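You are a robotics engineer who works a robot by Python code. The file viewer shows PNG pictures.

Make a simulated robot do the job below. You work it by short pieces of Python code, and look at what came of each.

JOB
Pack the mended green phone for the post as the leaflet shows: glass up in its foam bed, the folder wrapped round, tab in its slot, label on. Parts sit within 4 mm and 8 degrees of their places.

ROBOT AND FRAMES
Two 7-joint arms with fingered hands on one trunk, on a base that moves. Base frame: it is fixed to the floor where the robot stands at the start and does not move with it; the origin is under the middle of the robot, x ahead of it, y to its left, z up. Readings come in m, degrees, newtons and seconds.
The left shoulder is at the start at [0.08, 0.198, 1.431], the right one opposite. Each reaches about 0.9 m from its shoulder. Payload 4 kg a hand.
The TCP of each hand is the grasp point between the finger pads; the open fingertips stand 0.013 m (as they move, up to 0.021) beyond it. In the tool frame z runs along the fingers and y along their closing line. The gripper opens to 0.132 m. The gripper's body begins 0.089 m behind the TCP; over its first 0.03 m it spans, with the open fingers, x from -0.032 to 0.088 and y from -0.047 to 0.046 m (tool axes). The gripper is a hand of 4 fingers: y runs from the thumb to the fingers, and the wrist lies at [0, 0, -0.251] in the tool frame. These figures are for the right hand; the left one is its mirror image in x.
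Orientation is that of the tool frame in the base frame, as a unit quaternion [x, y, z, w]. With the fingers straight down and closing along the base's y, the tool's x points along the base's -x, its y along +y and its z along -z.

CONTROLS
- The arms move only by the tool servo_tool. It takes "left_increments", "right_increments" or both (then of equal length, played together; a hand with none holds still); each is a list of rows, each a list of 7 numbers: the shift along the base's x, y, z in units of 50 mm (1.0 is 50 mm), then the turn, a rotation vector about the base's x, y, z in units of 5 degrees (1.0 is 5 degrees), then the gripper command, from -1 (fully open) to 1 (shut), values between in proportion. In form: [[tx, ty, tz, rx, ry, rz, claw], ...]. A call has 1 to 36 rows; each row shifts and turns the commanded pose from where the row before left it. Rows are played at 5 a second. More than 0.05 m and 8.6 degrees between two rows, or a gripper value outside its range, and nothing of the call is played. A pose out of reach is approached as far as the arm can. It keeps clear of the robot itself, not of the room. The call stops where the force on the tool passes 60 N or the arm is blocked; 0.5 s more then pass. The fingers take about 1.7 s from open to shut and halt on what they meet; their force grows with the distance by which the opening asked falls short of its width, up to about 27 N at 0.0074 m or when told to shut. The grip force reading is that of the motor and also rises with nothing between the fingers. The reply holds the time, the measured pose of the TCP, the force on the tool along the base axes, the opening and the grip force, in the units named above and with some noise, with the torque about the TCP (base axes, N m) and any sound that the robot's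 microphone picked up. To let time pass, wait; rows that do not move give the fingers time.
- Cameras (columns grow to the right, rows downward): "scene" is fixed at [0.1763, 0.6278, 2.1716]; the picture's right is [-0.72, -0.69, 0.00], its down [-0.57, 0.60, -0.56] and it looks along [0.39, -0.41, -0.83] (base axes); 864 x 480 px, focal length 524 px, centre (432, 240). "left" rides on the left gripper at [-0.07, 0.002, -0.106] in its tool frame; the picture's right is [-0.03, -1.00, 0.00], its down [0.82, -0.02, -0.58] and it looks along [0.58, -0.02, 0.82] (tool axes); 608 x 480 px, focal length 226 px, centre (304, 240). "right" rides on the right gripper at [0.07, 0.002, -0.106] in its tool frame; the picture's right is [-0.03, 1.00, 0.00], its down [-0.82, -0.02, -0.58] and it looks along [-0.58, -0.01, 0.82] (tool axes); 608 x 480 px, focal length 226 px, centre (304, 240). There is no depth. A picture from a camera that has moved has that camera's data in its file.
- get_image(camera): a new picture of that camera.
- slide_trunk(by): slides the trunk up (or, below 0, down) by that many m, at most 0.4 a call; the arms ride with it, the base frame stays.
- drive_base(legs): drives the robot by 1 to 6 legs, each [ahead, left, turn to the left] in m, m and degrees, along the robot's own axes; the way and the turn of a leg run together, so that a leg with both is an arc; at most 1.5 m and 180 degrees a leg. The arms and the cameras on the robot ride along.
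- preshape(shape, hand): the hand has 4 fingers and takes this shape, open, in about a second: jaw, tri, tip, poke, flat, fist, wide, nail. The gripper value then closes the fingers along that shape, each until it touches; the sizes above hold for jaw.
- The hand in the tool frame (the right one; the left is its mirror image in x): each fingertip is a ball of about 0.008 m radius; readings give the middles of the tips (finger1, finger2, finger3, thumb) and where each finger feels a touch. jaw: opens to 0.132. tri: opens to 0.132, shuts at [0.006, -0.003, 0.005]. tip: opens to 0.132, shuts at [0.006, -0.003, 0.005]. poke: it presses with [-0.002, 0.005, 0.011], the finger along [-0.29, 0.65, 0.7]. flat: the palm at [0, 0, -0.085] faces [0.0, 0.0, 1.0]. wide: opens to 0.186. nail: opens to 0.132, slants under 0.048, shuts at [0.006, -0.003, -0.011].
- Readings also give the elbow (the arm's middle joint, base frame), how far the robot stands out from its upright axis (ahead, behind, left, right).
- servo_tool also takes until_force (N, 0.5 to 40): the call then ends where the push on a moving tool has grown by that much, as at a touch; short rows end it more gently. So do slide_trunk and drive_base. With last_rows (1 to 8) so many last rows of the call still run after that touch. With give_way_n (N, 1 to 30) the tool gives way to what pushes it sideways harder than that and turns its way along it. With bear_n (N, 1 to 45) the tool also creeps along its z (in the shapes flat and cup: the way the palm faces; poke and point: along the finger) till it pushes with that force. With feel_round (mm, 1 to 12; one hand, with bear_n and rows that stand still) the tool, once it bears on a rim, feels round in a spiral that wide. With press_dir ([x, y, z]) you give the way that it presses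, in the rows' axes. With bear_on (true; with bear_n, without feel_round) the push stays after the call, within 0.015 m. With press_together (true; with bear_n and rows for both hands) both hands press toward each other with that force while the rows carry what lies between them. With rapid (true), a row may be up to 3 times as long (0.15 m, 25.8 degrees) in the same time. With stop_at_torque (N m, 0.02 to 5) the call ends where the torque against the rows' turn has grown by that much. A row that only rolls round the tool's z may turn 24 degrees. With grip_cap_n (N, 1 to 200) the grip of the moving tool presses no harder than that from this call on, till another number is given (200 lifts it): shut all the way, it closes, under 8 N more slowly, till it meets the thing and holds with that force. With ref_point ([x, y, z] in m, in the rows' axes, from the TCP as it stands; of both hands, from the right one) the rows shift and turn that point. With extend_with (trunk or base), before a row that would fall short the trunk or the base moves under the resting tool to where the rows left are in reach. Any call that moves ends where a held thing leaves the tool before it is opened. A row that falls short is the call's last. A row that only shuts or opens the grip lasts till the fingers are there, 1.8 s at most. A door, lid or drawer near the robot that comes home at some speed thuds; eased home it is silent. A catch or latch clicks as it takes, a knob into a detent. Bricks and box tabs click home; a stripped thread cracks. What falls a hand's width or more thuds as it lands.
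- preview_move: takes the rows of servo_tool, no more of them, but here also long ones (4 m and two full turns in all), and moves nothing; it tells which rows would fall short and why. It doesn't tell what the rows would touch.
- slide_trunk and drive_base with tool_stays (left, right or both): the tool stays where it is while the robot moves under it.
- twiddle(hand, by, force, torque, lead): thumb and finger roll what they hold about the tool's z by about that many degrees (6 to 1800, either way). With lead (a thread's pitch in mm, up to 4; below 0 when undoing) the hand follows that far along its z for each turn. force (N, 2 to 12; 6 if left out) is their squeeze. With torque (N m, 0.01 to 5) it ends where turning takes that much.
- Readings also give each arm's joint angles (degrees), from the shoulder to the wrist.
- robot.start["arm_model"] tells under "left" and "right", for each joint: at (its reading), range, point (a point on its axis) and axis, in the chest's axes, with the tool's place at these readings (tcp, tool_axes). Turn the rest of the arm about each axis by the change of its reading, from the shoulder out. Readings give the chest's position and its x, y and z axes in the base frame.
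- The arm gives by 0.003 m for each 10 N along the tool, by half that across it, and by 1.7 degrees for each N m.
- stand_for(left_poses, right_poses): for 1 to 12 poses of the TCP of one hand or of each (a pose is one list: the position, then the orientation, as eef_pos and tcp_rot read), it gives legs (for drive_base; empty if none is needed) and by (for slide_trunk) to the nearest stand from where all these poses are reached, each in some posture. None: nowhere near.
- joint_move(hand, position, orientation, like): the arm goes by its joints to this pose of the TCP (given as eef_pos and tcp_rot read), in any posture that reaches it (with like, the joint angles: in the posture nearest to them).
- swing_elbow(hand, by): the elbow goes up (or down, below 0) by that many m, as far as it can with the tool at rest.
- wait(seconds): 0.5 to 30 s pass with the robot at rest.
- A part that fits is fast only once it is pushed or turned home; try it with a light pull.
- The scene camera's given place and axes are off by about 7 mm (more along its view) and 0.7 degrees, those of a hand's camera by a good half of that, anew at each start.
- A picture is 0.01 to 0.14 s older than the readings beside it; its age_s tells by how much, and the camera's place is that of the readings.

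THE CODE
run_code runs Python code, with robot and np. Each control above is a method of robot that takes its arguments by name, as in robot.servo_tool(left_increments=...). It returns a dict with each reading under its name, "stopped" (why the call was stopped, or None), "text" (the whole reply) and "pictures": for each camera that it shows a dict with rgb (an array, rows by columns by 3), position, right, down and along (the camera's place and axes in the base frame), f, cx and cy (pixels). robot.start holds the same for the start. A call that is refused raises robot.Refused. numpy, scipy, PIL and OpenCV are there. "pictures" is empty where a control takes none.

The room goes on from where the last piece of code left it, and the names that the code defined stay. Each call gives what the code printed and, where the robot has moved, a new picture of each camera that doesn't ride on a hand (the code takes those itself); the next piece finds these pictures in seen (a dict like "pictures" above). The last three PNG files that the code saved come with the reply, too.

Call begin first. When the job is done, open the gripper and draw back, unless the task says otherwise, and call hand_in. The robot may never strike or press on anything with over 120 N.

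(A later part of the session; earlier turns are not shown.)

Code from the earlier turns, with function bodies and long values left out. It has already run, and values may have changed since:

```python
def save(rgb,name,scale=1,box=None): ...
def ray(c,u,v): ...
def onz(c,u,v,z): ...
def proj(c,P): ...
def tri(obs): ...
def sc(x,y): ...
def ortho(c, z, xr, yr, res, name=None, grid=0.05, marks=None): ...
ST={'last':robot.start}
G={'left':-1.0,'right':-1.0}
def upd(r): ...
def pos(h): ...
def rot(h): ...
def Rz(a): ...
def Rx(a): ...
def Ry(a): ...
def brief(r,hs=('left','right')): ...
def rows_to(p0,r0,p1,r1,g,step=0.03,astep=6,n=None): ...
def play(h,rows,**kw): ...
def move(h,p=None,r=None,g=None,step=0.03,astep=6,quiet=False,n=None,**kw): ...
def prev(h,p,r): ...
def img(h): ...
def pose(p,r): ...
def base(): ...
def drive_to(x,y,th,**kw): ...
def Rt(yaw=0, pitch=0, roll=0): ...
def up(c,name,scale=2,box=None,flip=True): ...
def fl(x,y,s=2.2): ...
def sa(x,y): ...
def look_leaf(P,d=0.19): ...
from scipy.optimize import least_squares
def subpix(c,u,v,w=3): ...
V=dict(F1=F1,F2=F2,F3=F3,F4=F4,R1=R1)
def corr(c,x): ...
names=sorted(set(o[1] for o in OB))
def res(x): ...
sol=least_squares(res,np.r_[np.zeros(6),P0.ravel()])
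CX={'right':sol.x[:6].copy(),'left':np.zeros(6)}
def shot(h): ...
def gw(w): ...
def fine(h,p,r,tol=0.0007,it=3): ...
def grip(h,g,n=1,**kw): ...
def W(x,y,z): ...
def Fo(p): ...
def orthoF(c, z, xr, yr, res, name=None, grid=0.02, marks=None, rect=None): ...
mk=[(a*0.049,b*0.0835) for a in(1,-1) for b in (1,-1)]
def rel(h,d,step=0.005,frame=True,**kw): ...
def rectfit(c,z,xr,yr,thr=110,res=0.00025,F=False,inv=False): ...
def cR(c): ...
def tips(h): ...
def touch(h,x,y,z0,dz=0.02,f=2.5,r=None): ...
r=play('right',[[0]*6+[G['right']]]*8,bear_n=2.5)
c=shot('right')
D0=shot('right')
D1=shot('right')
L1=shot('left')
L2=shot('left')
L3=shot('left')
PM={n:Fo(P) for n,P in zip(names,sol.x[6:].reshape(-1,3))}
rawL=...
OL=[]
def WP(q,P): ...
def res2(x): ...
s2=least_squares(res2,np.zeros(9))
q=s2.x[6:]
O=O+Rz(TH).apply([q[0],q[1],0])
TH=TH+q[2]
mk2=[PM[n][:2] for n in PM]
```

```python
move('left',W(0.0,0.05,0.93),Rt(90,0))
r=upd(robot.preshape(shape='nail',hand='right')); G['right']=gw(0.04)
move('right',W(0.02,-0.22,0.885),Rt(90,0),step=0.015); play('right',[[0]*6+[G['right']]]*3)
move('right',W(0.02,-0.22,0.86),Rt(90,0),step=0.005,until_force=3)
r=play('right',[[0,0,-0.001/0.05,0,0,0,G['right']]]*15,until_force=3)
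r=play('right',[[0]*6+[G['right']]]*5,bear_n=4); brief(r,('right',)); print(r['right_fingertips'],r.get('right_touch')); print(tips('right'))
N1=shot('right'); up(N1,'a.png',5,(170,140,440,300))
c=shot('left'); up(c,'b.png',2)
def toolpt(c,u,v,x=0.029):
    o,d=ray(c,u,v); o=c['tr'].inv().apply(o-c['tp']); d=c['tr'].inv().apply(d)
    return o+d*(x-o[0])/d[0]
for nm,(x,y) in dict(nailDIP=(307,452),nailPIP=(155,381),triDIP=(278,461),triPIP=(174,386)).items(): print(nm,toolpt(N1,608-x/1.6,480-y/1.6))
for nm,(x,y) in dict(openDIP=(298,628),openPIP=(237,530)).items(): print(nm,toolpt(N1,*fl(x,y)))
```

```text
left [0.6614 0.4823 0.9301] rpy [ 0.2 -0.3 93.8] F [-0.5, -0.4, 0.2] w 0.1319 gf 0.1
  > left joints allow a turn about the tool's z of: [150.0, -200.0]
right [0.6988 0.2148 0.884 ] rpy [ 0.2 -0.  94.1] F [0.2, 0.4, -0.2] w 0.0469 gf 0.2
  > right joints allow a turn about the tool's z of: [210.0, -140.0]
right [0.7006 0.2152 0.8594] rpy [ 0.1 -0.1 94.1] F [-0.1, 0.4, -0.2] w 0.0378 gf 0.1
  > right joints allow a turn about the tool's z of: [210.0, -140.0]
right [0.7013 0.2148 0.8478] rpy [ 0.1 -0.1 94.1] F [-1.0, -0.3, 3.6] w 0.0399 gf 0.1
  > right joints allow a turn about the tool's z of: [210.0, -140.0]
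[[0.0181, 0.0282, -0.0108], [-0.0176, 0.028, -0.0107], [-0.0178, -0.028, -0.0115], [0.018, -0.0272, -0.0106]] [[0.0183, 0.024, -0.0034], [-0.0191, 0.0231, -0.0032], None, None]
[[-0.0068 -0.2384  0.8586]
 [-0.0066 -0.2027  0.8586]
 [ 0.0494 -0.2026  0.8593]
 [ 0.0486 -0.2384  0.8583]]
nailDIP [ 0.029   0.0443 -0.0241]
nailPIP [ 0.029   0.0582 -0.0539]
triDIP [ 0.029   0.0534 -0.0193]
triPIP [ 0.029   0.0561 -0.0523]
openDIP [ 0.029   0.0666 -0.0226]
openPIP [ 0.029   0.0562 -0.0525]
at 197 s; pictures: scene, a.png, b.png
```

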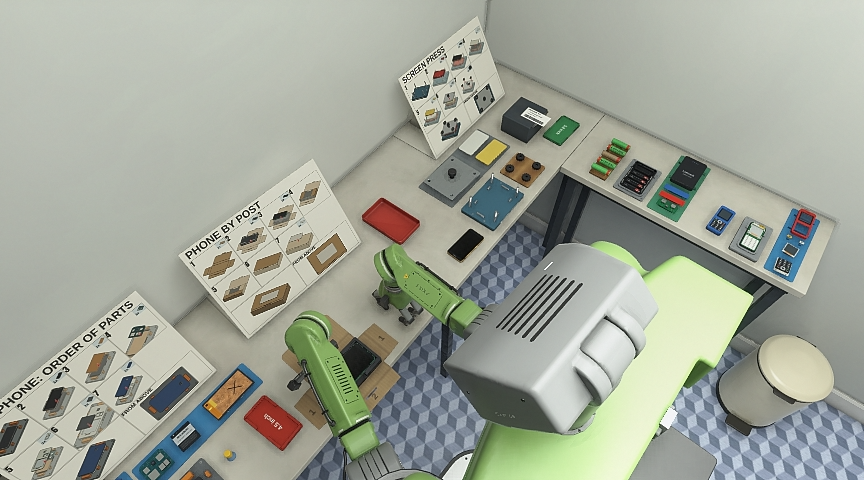

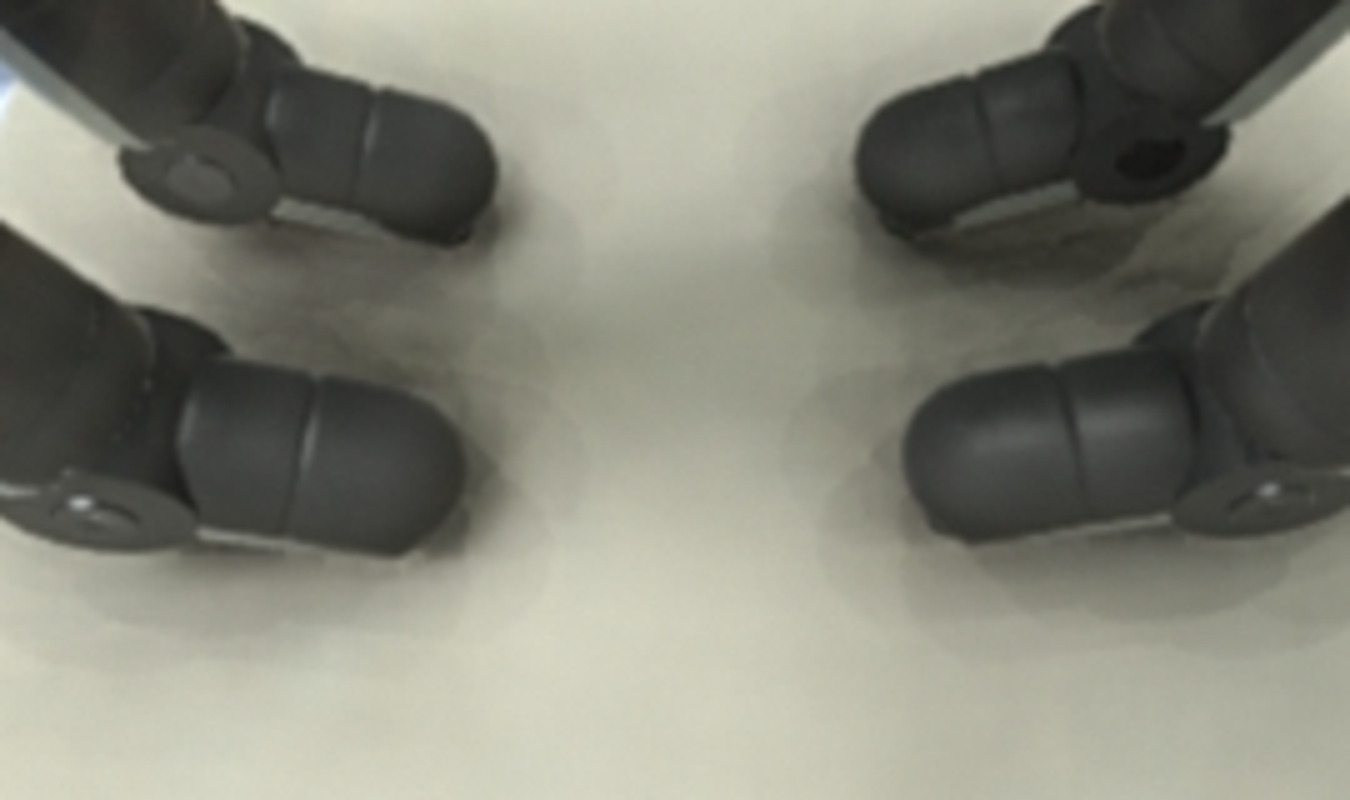

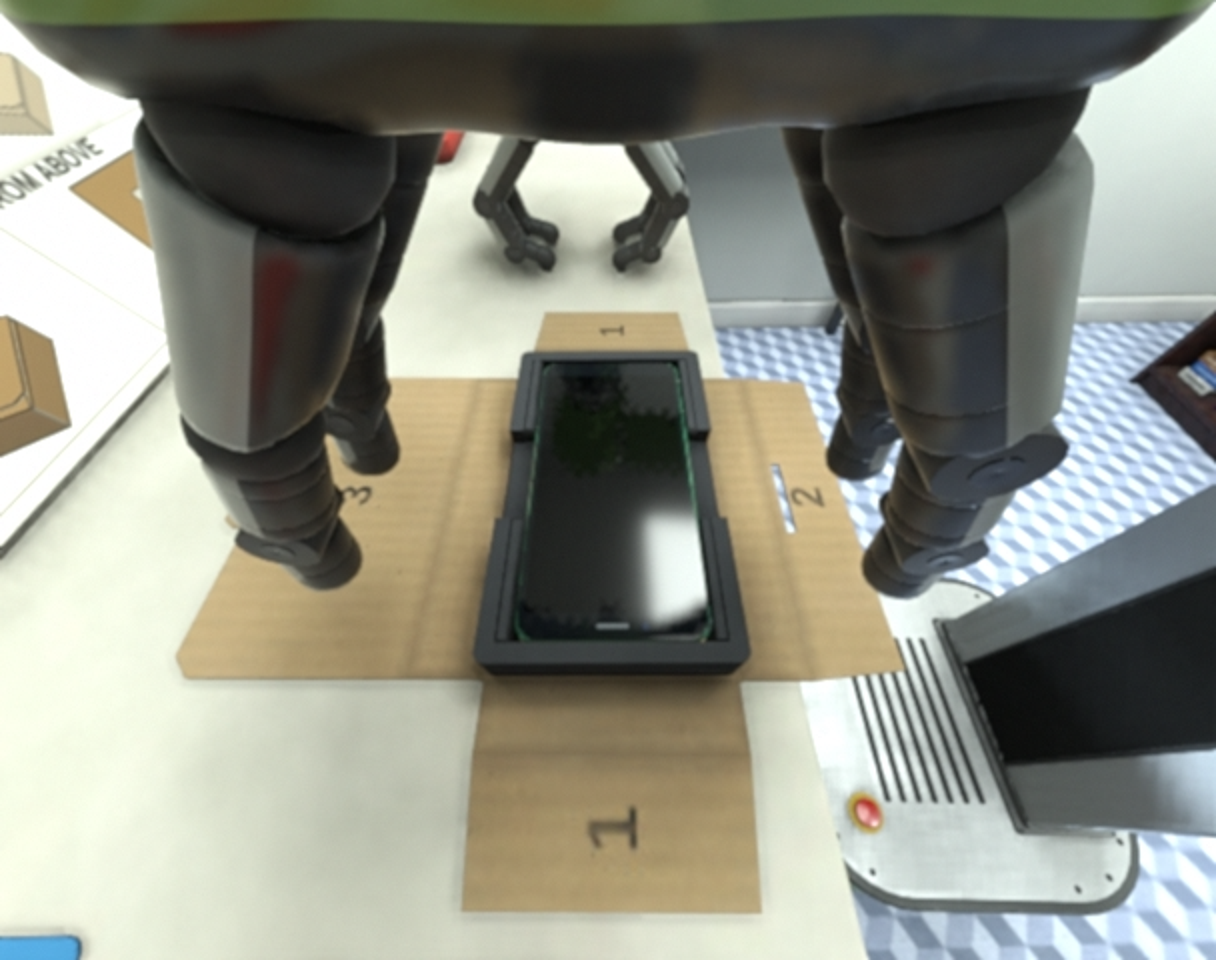

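```python
rel('right',[0,0,0.04],step=0.01)
def still(h,n=3,**kw): return play(h,[[0]*6+[G[h]]]*n,**kw)
G['left']=gw(0.070); still('left',3)
move('left',W(0.0,0.052,0.895),Rt(90,0),step=0.012)
r=play('left',[[0,0,-0.001/0.05,0,0,0,G['left']]]*15,until_force=2.5)
r=still('left',6,bear_n=8,bear_on=True); brief(r,('left',)); print(tips('left'))
G['right']=gw(0.065)
rr=Rt(0,0,33)
def tcp_for(P,r,off): return np.array(P)-r.apply(off)
offR=np.array([0,-0.0405,0.005])
move('right',W(0,-0.20,0.93),Rt(0,0,15),step=0.02)
move('right',tcp_for(W(0,-0.165,0.875),rr,offR),rr,step=0.012)
print(tips('right'),ST['last']['right_fingertips'])
c=shot('right'); up(c,'a.png',2)
c=shot('left'); up(c,'b.png',2)
```

```text
right Fo [ 0.0221 -0.2215  0.8834] F [-0.2, -0.2, -0.5] 
left [0.6609 0.4839 0.8968] rpy [ 0.   0.  94.1] F [0.2, -0.3, 0.5] w 0.0698 gf 0.1
  > left joints allow a turn about the tool's z of: [150.0, -190.0]
left [0.66   0.4845 0.8874] rpy [ 0.   0.2 94.1] F [-2.0, 0.0, 6.8] w 0.0698 gf 0.1
  > left joints allow a turn about the tool's z of: [160.0, -190.0]
[[-0.0429  0.0693  0.8822]
 [-0.0435  0.0335  0.8824]
 [ 0.043   0.0336  0.8827]
 [ 0.0428  0.0696  0.8812]]
right [0.676  0.2333 0.9317] rpy [15.   0.2  4.3] F [0.7, -0.5, 0.0] w 0.0653 gf 0.1
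  > right joints allow a turn about the tool's z of: [140.0, -210.0]
right [0.6751 0.286  0.9089] rpy [29.1 -0.2  4.1] F [0.2, 0.9, -0.5] w 0.0653 gf 0.0
  > right hand out of reach, approached as far as the arm can: row 6 (row 6: joint 5 at its end (1 is at the shoulder); short by 0.005 m and 1.0 degrees)
  > right joints allow a turn about the tool's z of: [130.0, -210.0]
[[-0.0175 -0.1102  0.9287]
 [ 0.0182 -0.1114  0.9278]
 [ 0.0191 -0.1819  0.8886]
 [-0.0176 -0.1826  0.8895]] [[0.018, 0.0421, 0.0007], [-0.0177, 0.0406, 0.0011], [-0.0186, -0.04, 0.0011], [0.0181, -0.0402, -0.0003]]
at 213 s; pictures: scene, a.png, b.png
```

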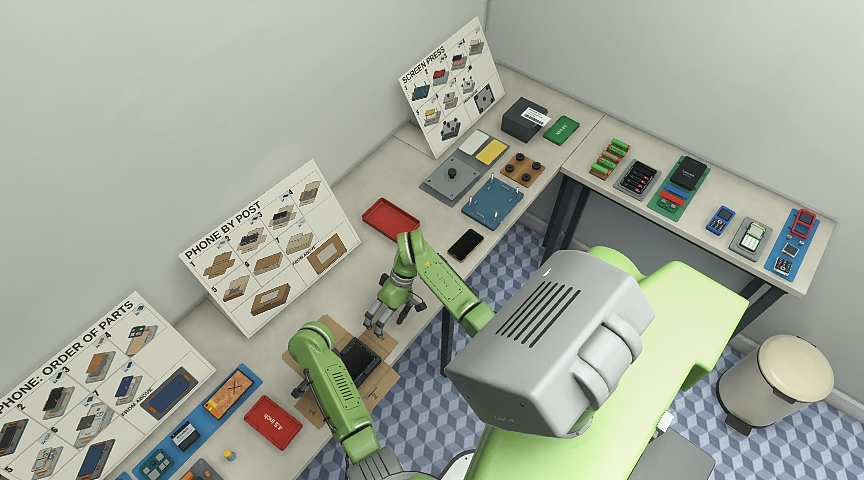

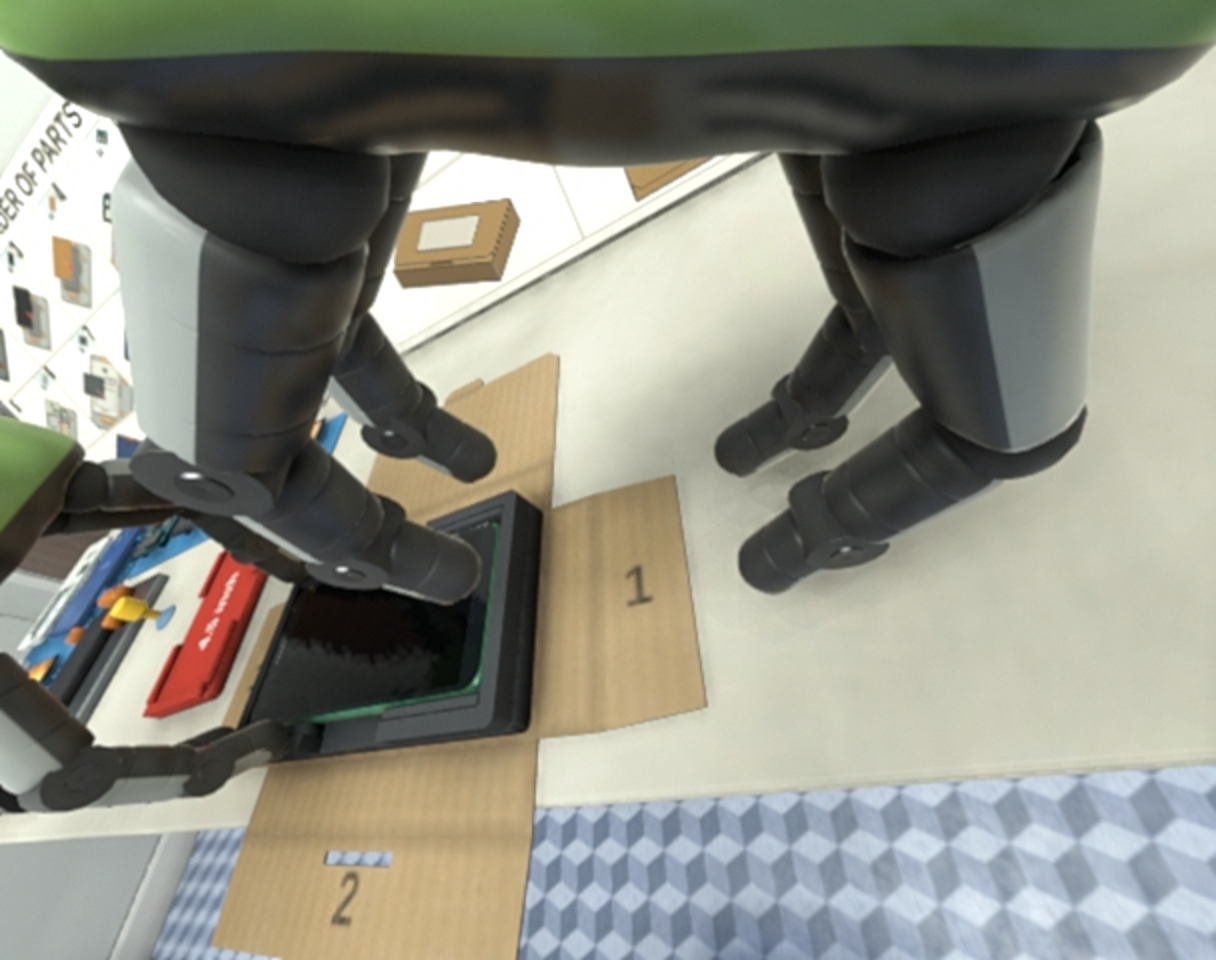

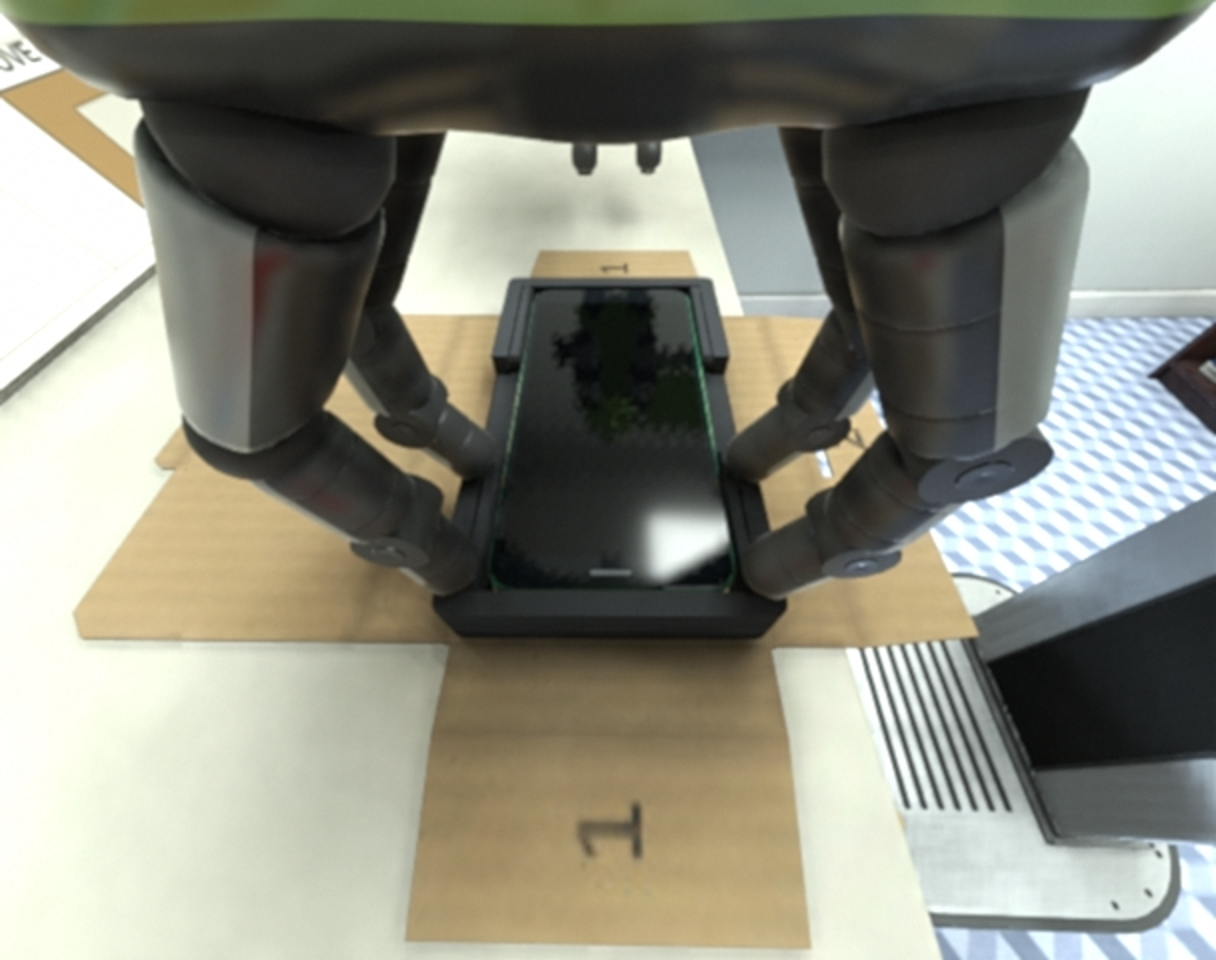

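```python
c=shot('right')
print(toolpt(c,608-348/2,480-572/2),toolpt(c,608-845/2,480-549/2))
offR=np.array([0,-0.0402,0.0005]); rr=Rt(0,0,24)
def outer(h='right',idx=(2,3)): return tips(h)[list(idx)].mean(0)
move('right',tcp_for(W(0,-0.162,0.868),rr,offR),rr,step=0.008)
r=play('right',[[0,0,-0.001/0.05,0,0,0,G['right']]]*15,until_force=2.5)
r=still('right',4,bear_n=3,press_dir=[0,0,-1]); print(tips('right'),r['right_force'],r.get('right_touch'))
for i in range(4):
    rel('right',[0,0.003,0],step=0.001,bear_n=3,press_dir=[0,0,-1]); print(outer(),ST['last'].get('right_touch'),ST['last']['left_force'])
c=shot('right'); up(c,'a.png',4,(150,100,450,320))
c=shot('left'); up(c,'b.png',5,(204,280,404,420))
```

```text
[ 0.029   0.0527 -0.0228] [ 0.029  -0.0429 -0.0279]
right [0.6747 0.3092 0.8838] rpy [23.9  0.1  4.1] F [-0.2, 0.7, -0.1] w 0.0653 gf 0.1
  > right joints allow a turn about the tool's z of: [120.0, -220.0]
[[-0.0176 -0.0861  0.8899]
 [ 0.0174 -0.0862  0.8909]
 [ 0.0181 -0.16    0.8585]
 [-0.0183 -0.1597  0.8593]] [-0.7, -0.1, 3.8] [None, None, None, [0.0176, -0.0437, 0.0095]]
right Fo [-0.0004 -0.1224  0.8763] F [-0.8, -0.7, 4.0] 
[-0.0001 -0.1599  0.8594] [None, None, None, [0.0165, -0.0445, 0.0088]] [0.3, 1.2, 8.1]
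right Fo [ 0.0006 -0.1188  0.8754] F [0.7, -1.0, 2.3] 
[ 0.0008 -0.1553  0.8581] [None, None, None, [0.0169, -0.0439, 0.0097]] [-0.5, 0.7, 8.1]
right Fo [-0.0007 -0.115   0.8757] F [-0.6, -0.3, 3.0] 
[-0.0005 -0.1521  0.8589] [None, None, None, [0.0189, -0.0434, 0.0094]] [-0.1, 0.7, 8.6]
right Fo [-0.     -0.1137  0.8761] F [-0.6, -3.4, 5.4] 
[-0.0002 -0.151   0.8585] [None, None, [-0.018, -0.0414, 0.0099], [0.0177, -0.0433, 0.009]] [0.5, 0.2, 6.9]
at 223 s; pictures: scene, a.png, b.png
```

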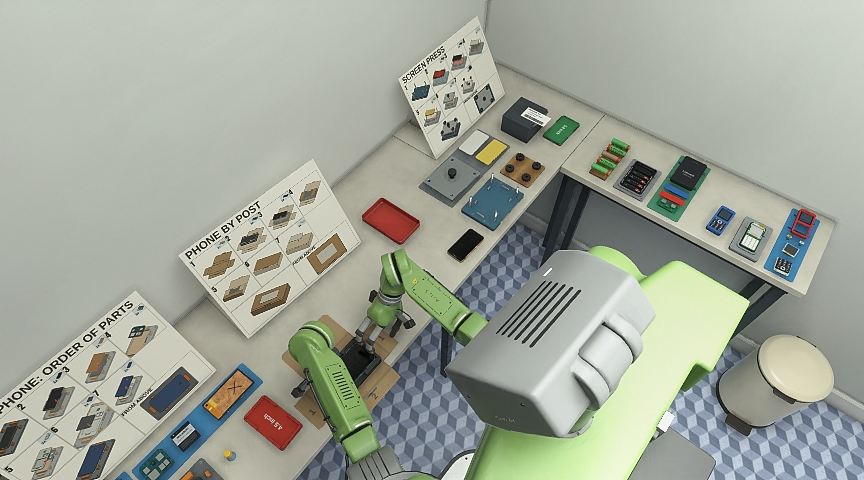

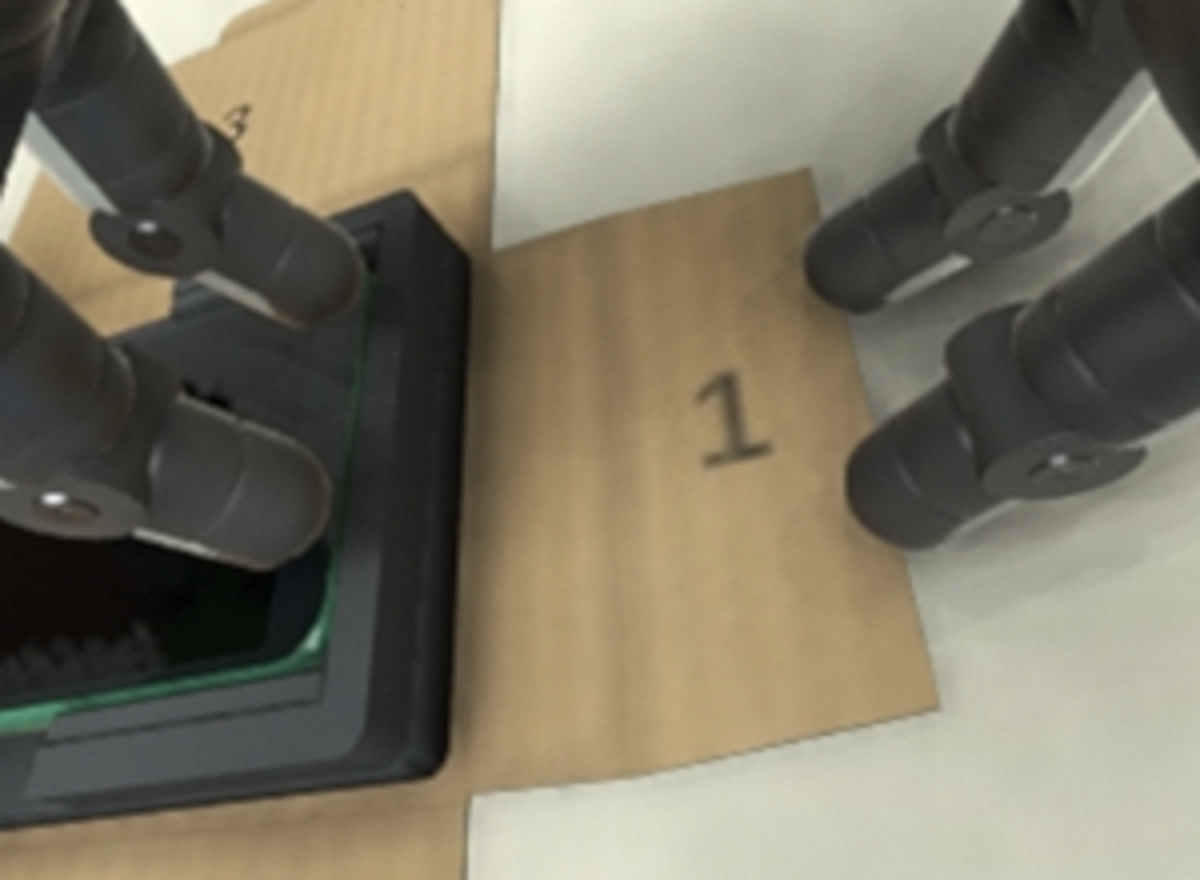

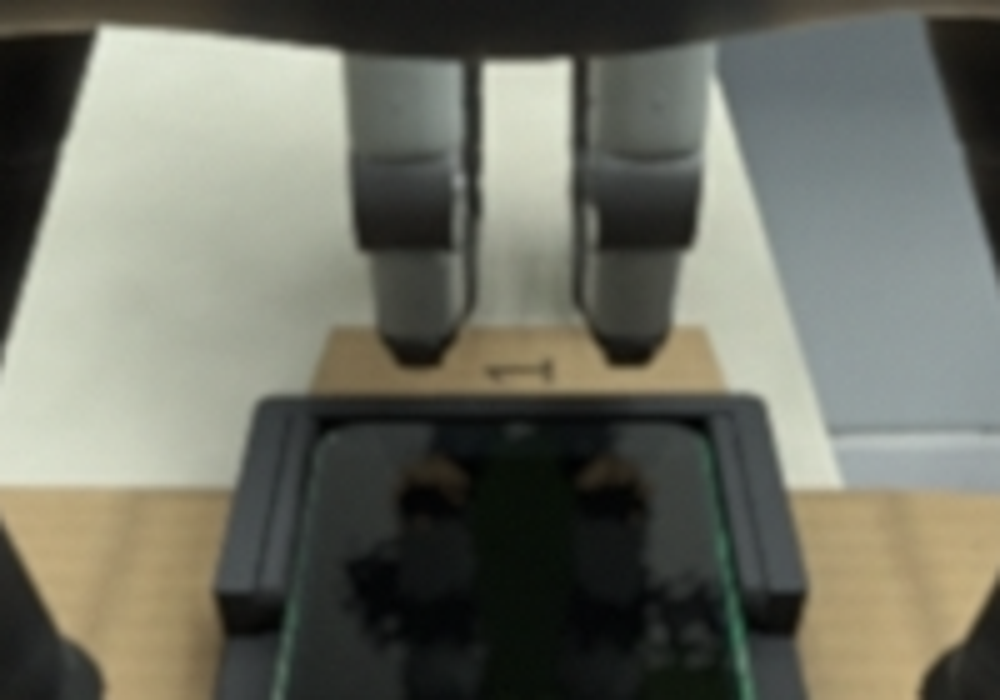

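```python
for i in range(4):
    rel('right',[0,0.0006,0.002],step=0.0007); print(outer(),ST['last'].get('right_touch'),ST['last']['left_force'])
c=shot('right'); up(c,'a.png',4,(150,100,450,320))
c=shot('left'); up(c,'b.png',5,(204,280,404,420))
```

```text
right Fo [-0.0003 -0.1129  0.877 ] F [-0.1, -3.1, 1.7] 
[-0.0004 -0.151   0.8597] [None, None, [-0.0155, -0.041, 0.0086], [0.0178, -0.0445, 0.0097]] [0.1, 1.2, 7.6]
right Fo [ 0.0005 -0.1126  0.8773] F [-0.2, -3.6, 0.0] 
[ 0.0003 -0.15    0.8595] [None, None, [-0.0182, -0.0418, 0.0098], None] [-1.3, 1.0, 7.9]
right Fo [-0.001  -0.1122  0.8801] F [1.8, -5.4, -0.6] 
[-0.0012 -0.1496  0.8623] [None, None, [-0.0179, -0.0419, 0.0087], None] [-0.8, 1.4, 9.8]
right Fo [ 0.0002 -0.1125  0.8813] F [0.4, -4.9, 1.0] 
[-0.     -0.1491  0.864 ] [None, None, [-0.0169, -0.0412, 0.0089], None] [-0.3, 3.0, 7.9]
at 227 s; pictures: scene, a.png, b.png
```

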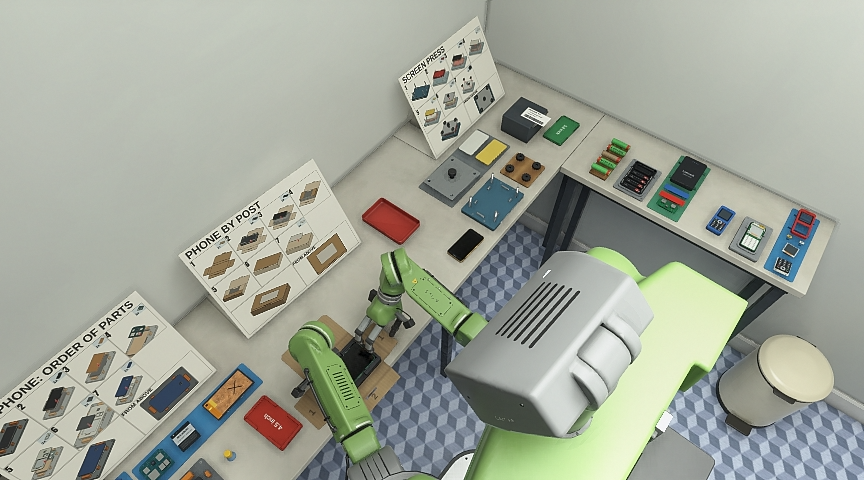

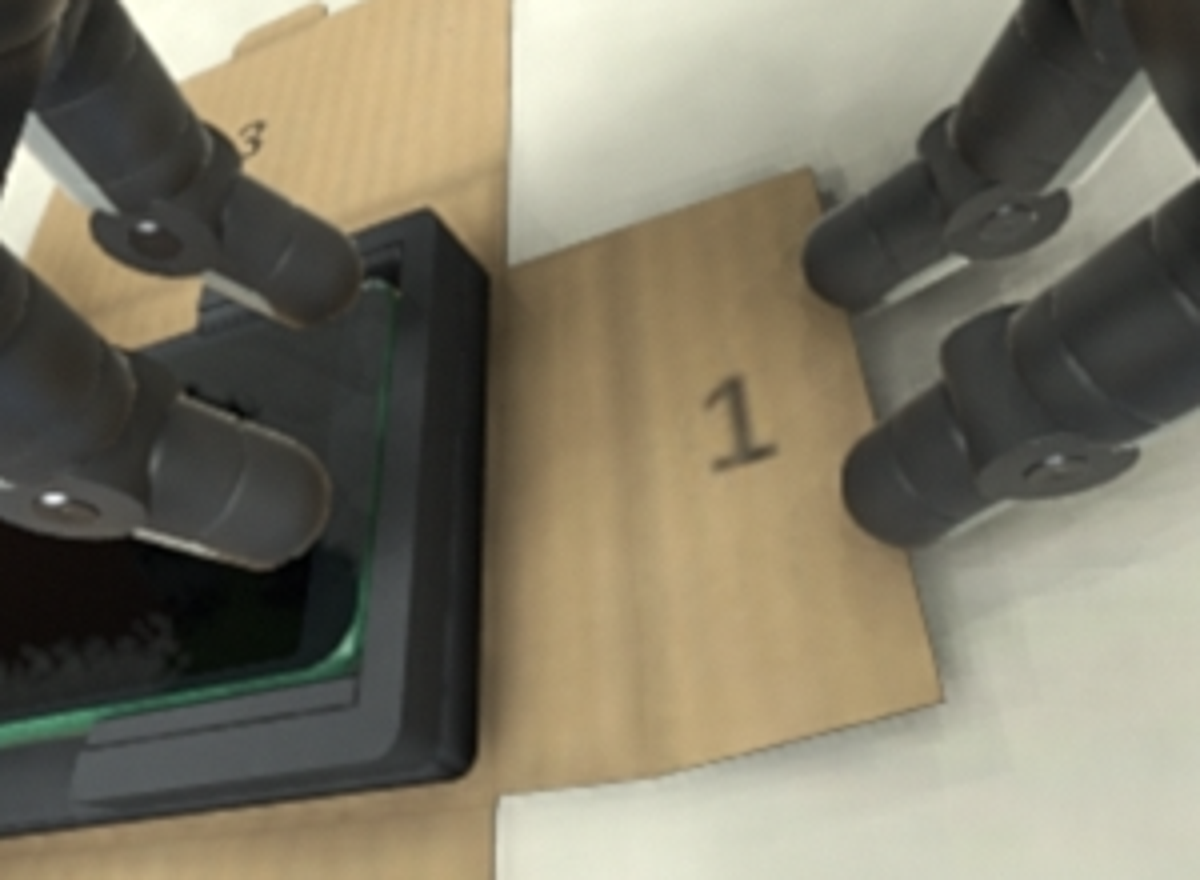

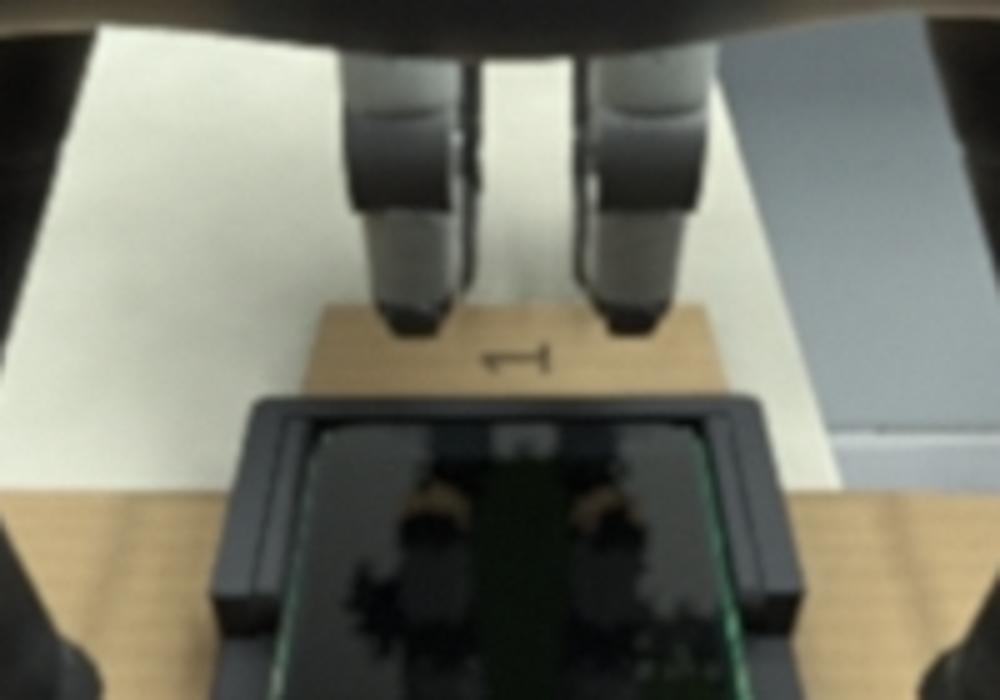

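```python
def arcstep(h,idx,hy,sgn,n=4,ds=0.001,f=2.5,axis=1):
    # hinge at coordinate hy (folder frame) ; sgn=+1: flap folds toward +axis
    o=tips(h)[list(idx)].mean(0); e=np.array([o[axis]+sgn*0.002,o[2]-0.0075])
    d=np.array([hy,0.852])-e; L=np.linalg.norm(d); d/=L
    t=np.array([-d[1],d[0]])*sgn
    def v3(a):
        v=np.zeros(3); v[axis]=a[0]; v[2]=a[1]; return Rz(TH).apply(v)
    r=play(h,[list(v3(t)*ds/0.05)+[0,0,0,G[h]]]*n,bear_n=f,press_dir=[float(x) for x in v3(d)])
    o=tips(h)[list(idx)].mean(0)
    print('tip',o,'L %.4f ang %.0f'%(L,np.degrees(np.arctan2(-d[1],abs(d[0])))),'F',Rz(-TH).apply(r[h+'_force']).round(1),[t is not None for t in (r.get(h+'_touch') or [])],r['stopped'] or '')
    return r
for i in range(4): r=arcstep('right',(2,3),-0.09,1)
c=shot('right'); up(c,'a.png',4,(150,100,450,320))
c=shot('left'); up(c,'b.png',5,(204,280,404,420))
```

```text
tip [-0.0003 -0.1499  0.8713] L 0.0573 ang 5 F [ 0.2 -3.8 -0.1] [False, False, True, False] 
tip [-0.0004 -0.1467  0.8723] L 0.0591 ang 12 F [0.3 0.2 0.8] [] 
tip [-0.0002 -0.1441  0.8765] L 0.0562 ang 13 F [-0.1 -0.1  0.1] [] 
tip [-0.0006 -0.1398  0.8785] L 0.0548 ang 18 F [-0.8 -0.9  0.1] []
at 232 s; pictures: scene, a.png, b.png
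```

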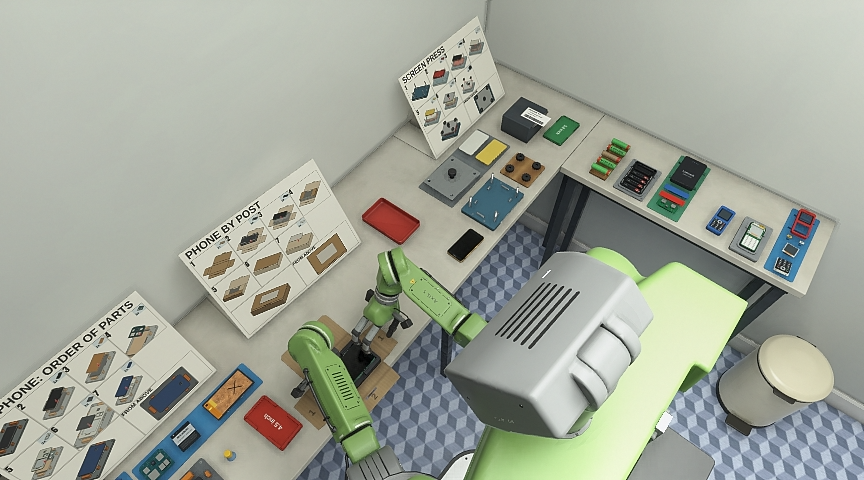

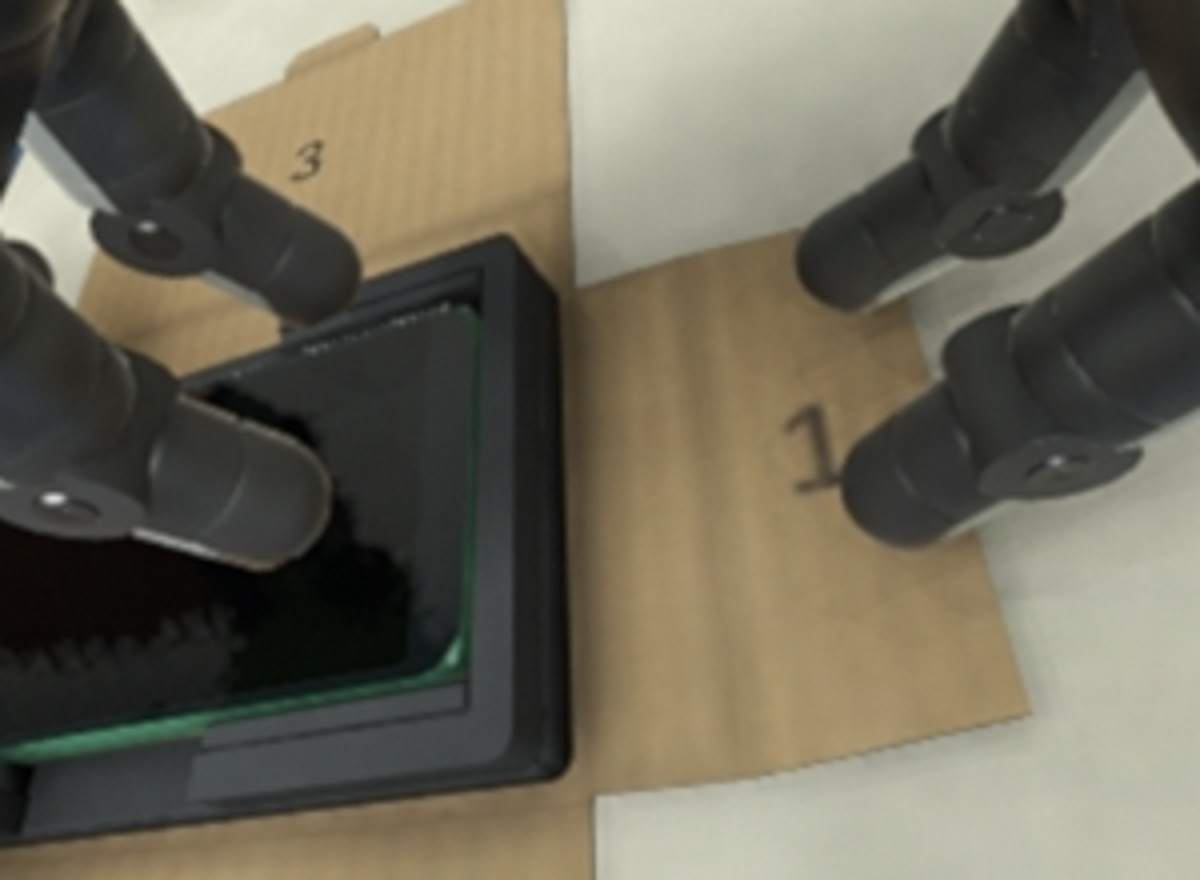

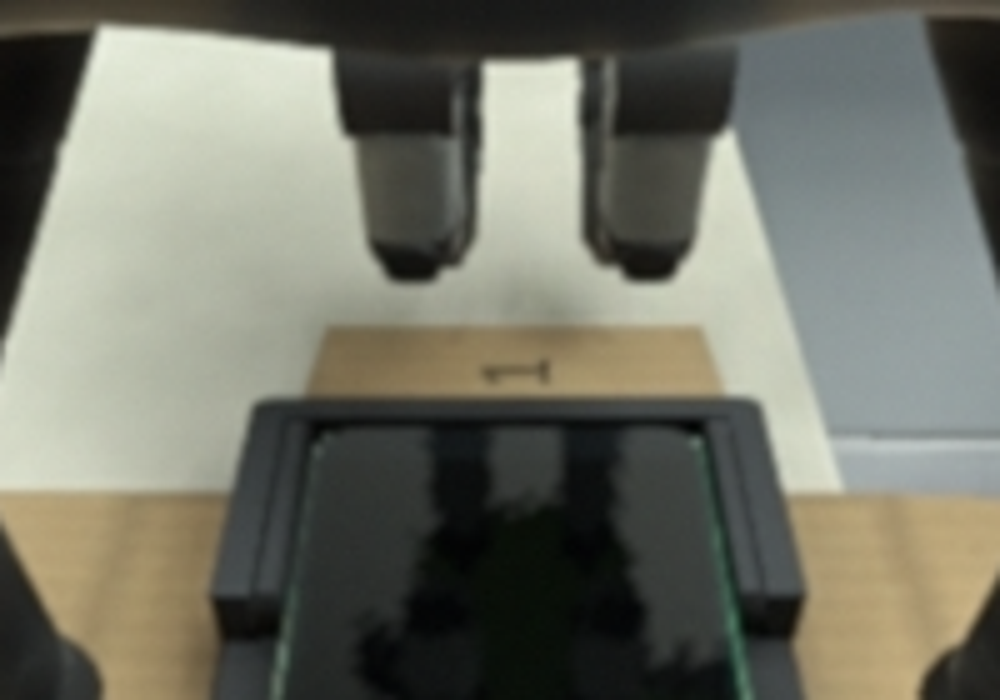

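```python
rel('right',[0,-0.02,0.05],step=0.012)
rel('left',[0,0,0.05],step=0.012)
move('left',W(-0.02,0.25,0.99),Rt(90,0))
move('right',W(0.015,-0.03,0.96),Rt(0,0))
r=upd(robot.preshape(shape='wide',hand='right')); G['right']=1-2*0.182/0.186; still('right',2)
move('right',W(0.017,0,0.92),Rt(0,0),step=0.015)
move('right',W(0.017,0,0.857),Rt(0,0),step=0.012)
r=play('right',[[0,0,-0.001/0.05,0,0,0,G['right']]]*15,until_force=2.5)
r=still('right',4,bear_n=5); print(tips('right'),r['right_force'],r.get('right_touch'))
p0=Fo(pos('right'))
rel('right',[-0.015,0,0],step=0.002,bear_n=5)
c=shot('right'); up(c,'a.png',2)
orthoF(c,0.852,(-0.13,0.2),(-0.17,0.17),0.0004,'b.png',marks=mk2);
```

```text
right Fo [-0.0007 -0.1224  0.9468] F [-0.6, -0.4, 0.3] 
left Fo [0.0026 0.0518 0.9365] F [0.8, 0.4, 0.0] 
left [0.6235 0.682  0.9889] rpy [ 0.   0.2 94.1] F [-0.6, -0.2, 0.4] w 0.0701 gf 0.2
  > left joints allow a turn about the tool's z of: [120.0, -250.0]
right [0.6815 0.4061 0.9596] rpy [-0.  -0.2  4.1] F [0.4, -0.4, -0.1] w 0.0646 gf 0.1
  > right joints allow a turn about the tool's z of: [120.0, -240.0]
right [0.6809 0.4335 0.9185] rpy [-0.1  0.   4.1] F [-0.1, 0.0, -0.1] w 0.1822 gf 0.1
  > right joints allow a turn about the tool's z of: [100.0, -250.0]
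right [0.6802 0.4334 0.8585] rpy [-0.  -0.1  4.1] F [-0.3, 0.7, -0.8] w 0.1822 gf 0.1
  > right joints allow a turn about the tool's z of: [90.0, -250.0]
[[ 0.0001  0.098   0.8582]
 [ 0.0375  0.0997  0.858 ]
 [ 0.037  -0.0992  0.857 ]
 [ 0.001  -0.0999  0.8597]] [0.0, 0.3, 4.9] [[0.0186, 0.0994, -0.0037], [-0.0174, 0.0992, -0.0044], [-0.0177, -0.0985, -0.0038], None]
right Fo [0.0049 0.0002 0.8467] F [2.2, 0.8, 4.1]
at 250 s; pictures: scene, a.png, b.png
```

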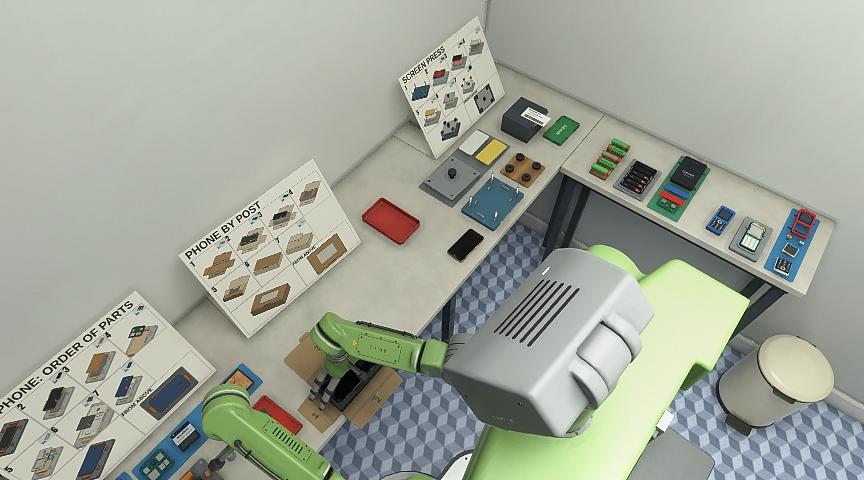

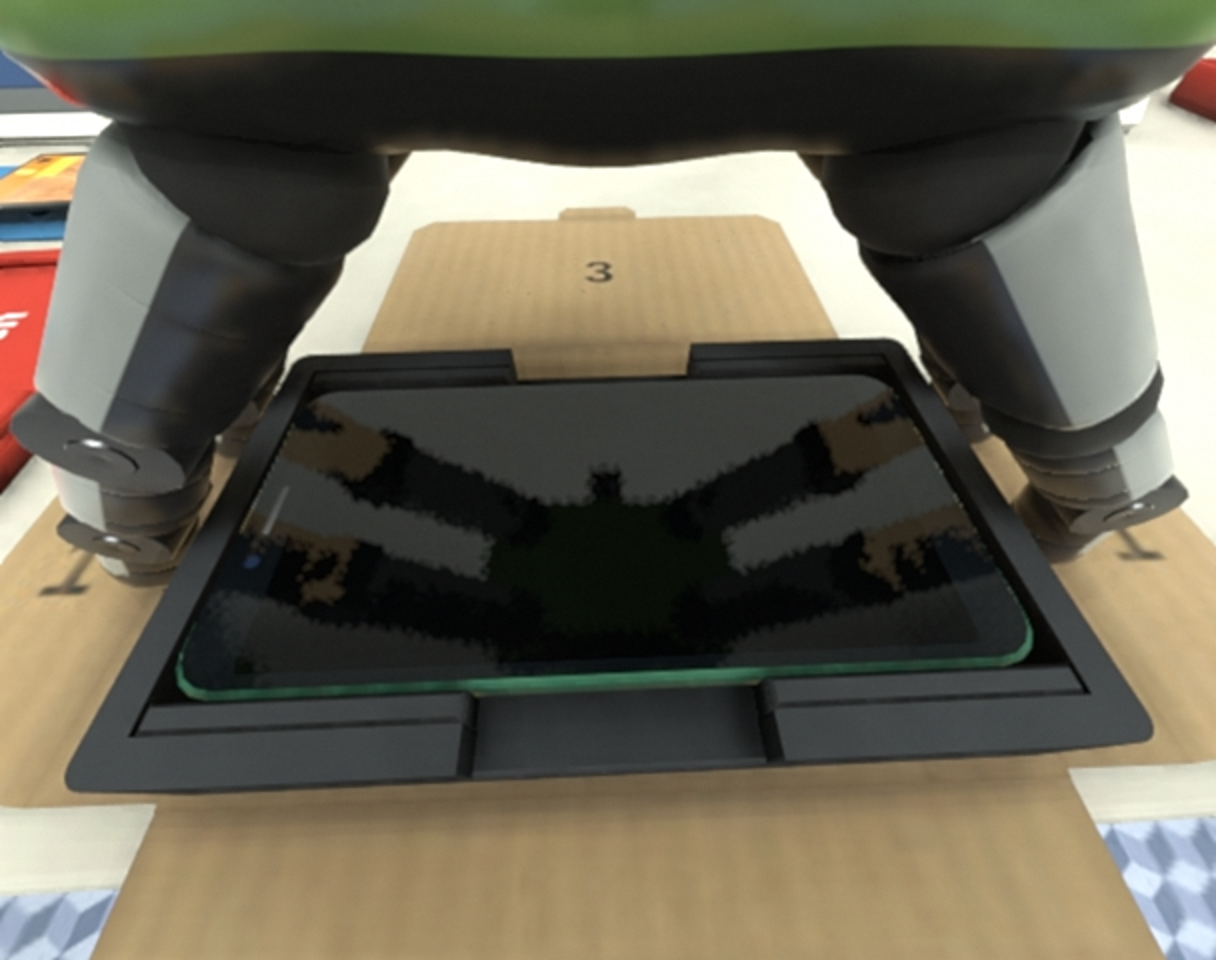

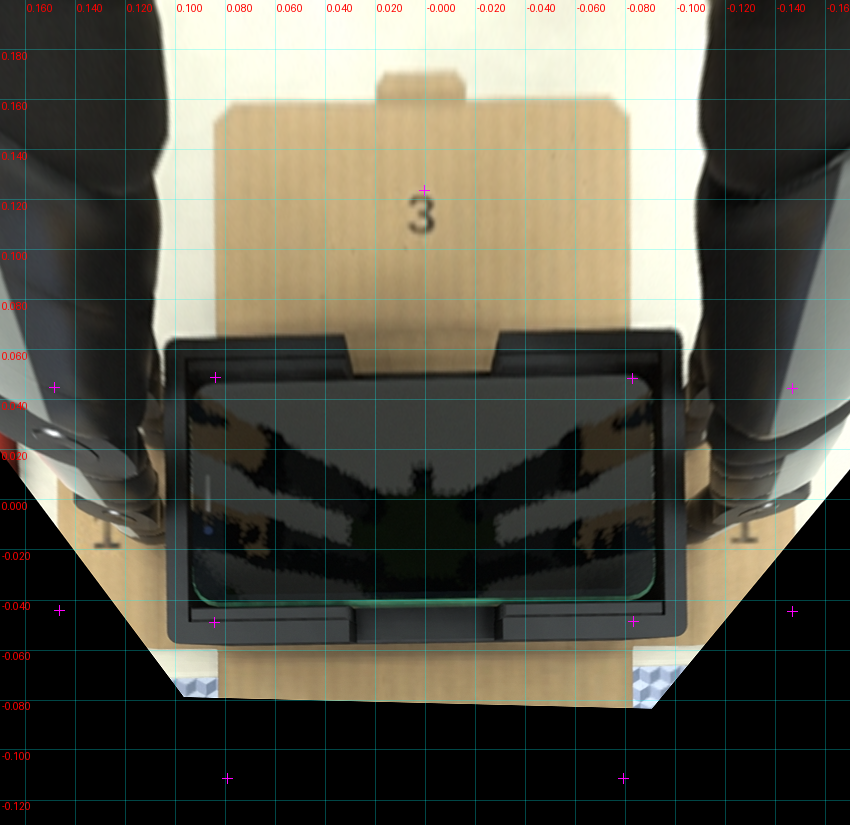

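```python
rel('right',[-0.033,0,0],step=0.002,bear_n=5)
rel('right',[0.002,0,0.003],step=0.002)
rel('right',[0,0,0.06],step=0.012)
move('right',W(-0.06,0,0.97),Rt(0,-10)); upd(robot.wait(seconds=0.5)); c=D2=shot('right')
orthoF(c,0.852,(-0.18,0.16),(-0.17,0.17),0.0003,'b.png',marks=[m-[0.044,0] for m in mk2])
orthoF(c,0.874,(-0.125,0.035),(-0.12,0.12),0.0002,'c.png',marks=[np.array(m)-[0.044,0] for m in mk]);
```

```text
right Fo [-0.0284  0.0026  0.8464] F [2.6, 0.4, 4.9] 
right Fo [-0.0274  0.0008  0.8465] F [0.4, -0.4, 1.4] 
right Fo [-0.0287  0.0003  0.9089] F [-0.2, -0.4, -0.2] 
right [0.6045 0.4283 0.9685] rpy [-0.2  9.9  4. ] F [0.7, 0.6, -0.2] w 0.1826 gf 0.0
  > right joints allow a turn about the tool's z of: [130.0, -240.0]
at 257 s; pictures: scene, b.png, c.png
```

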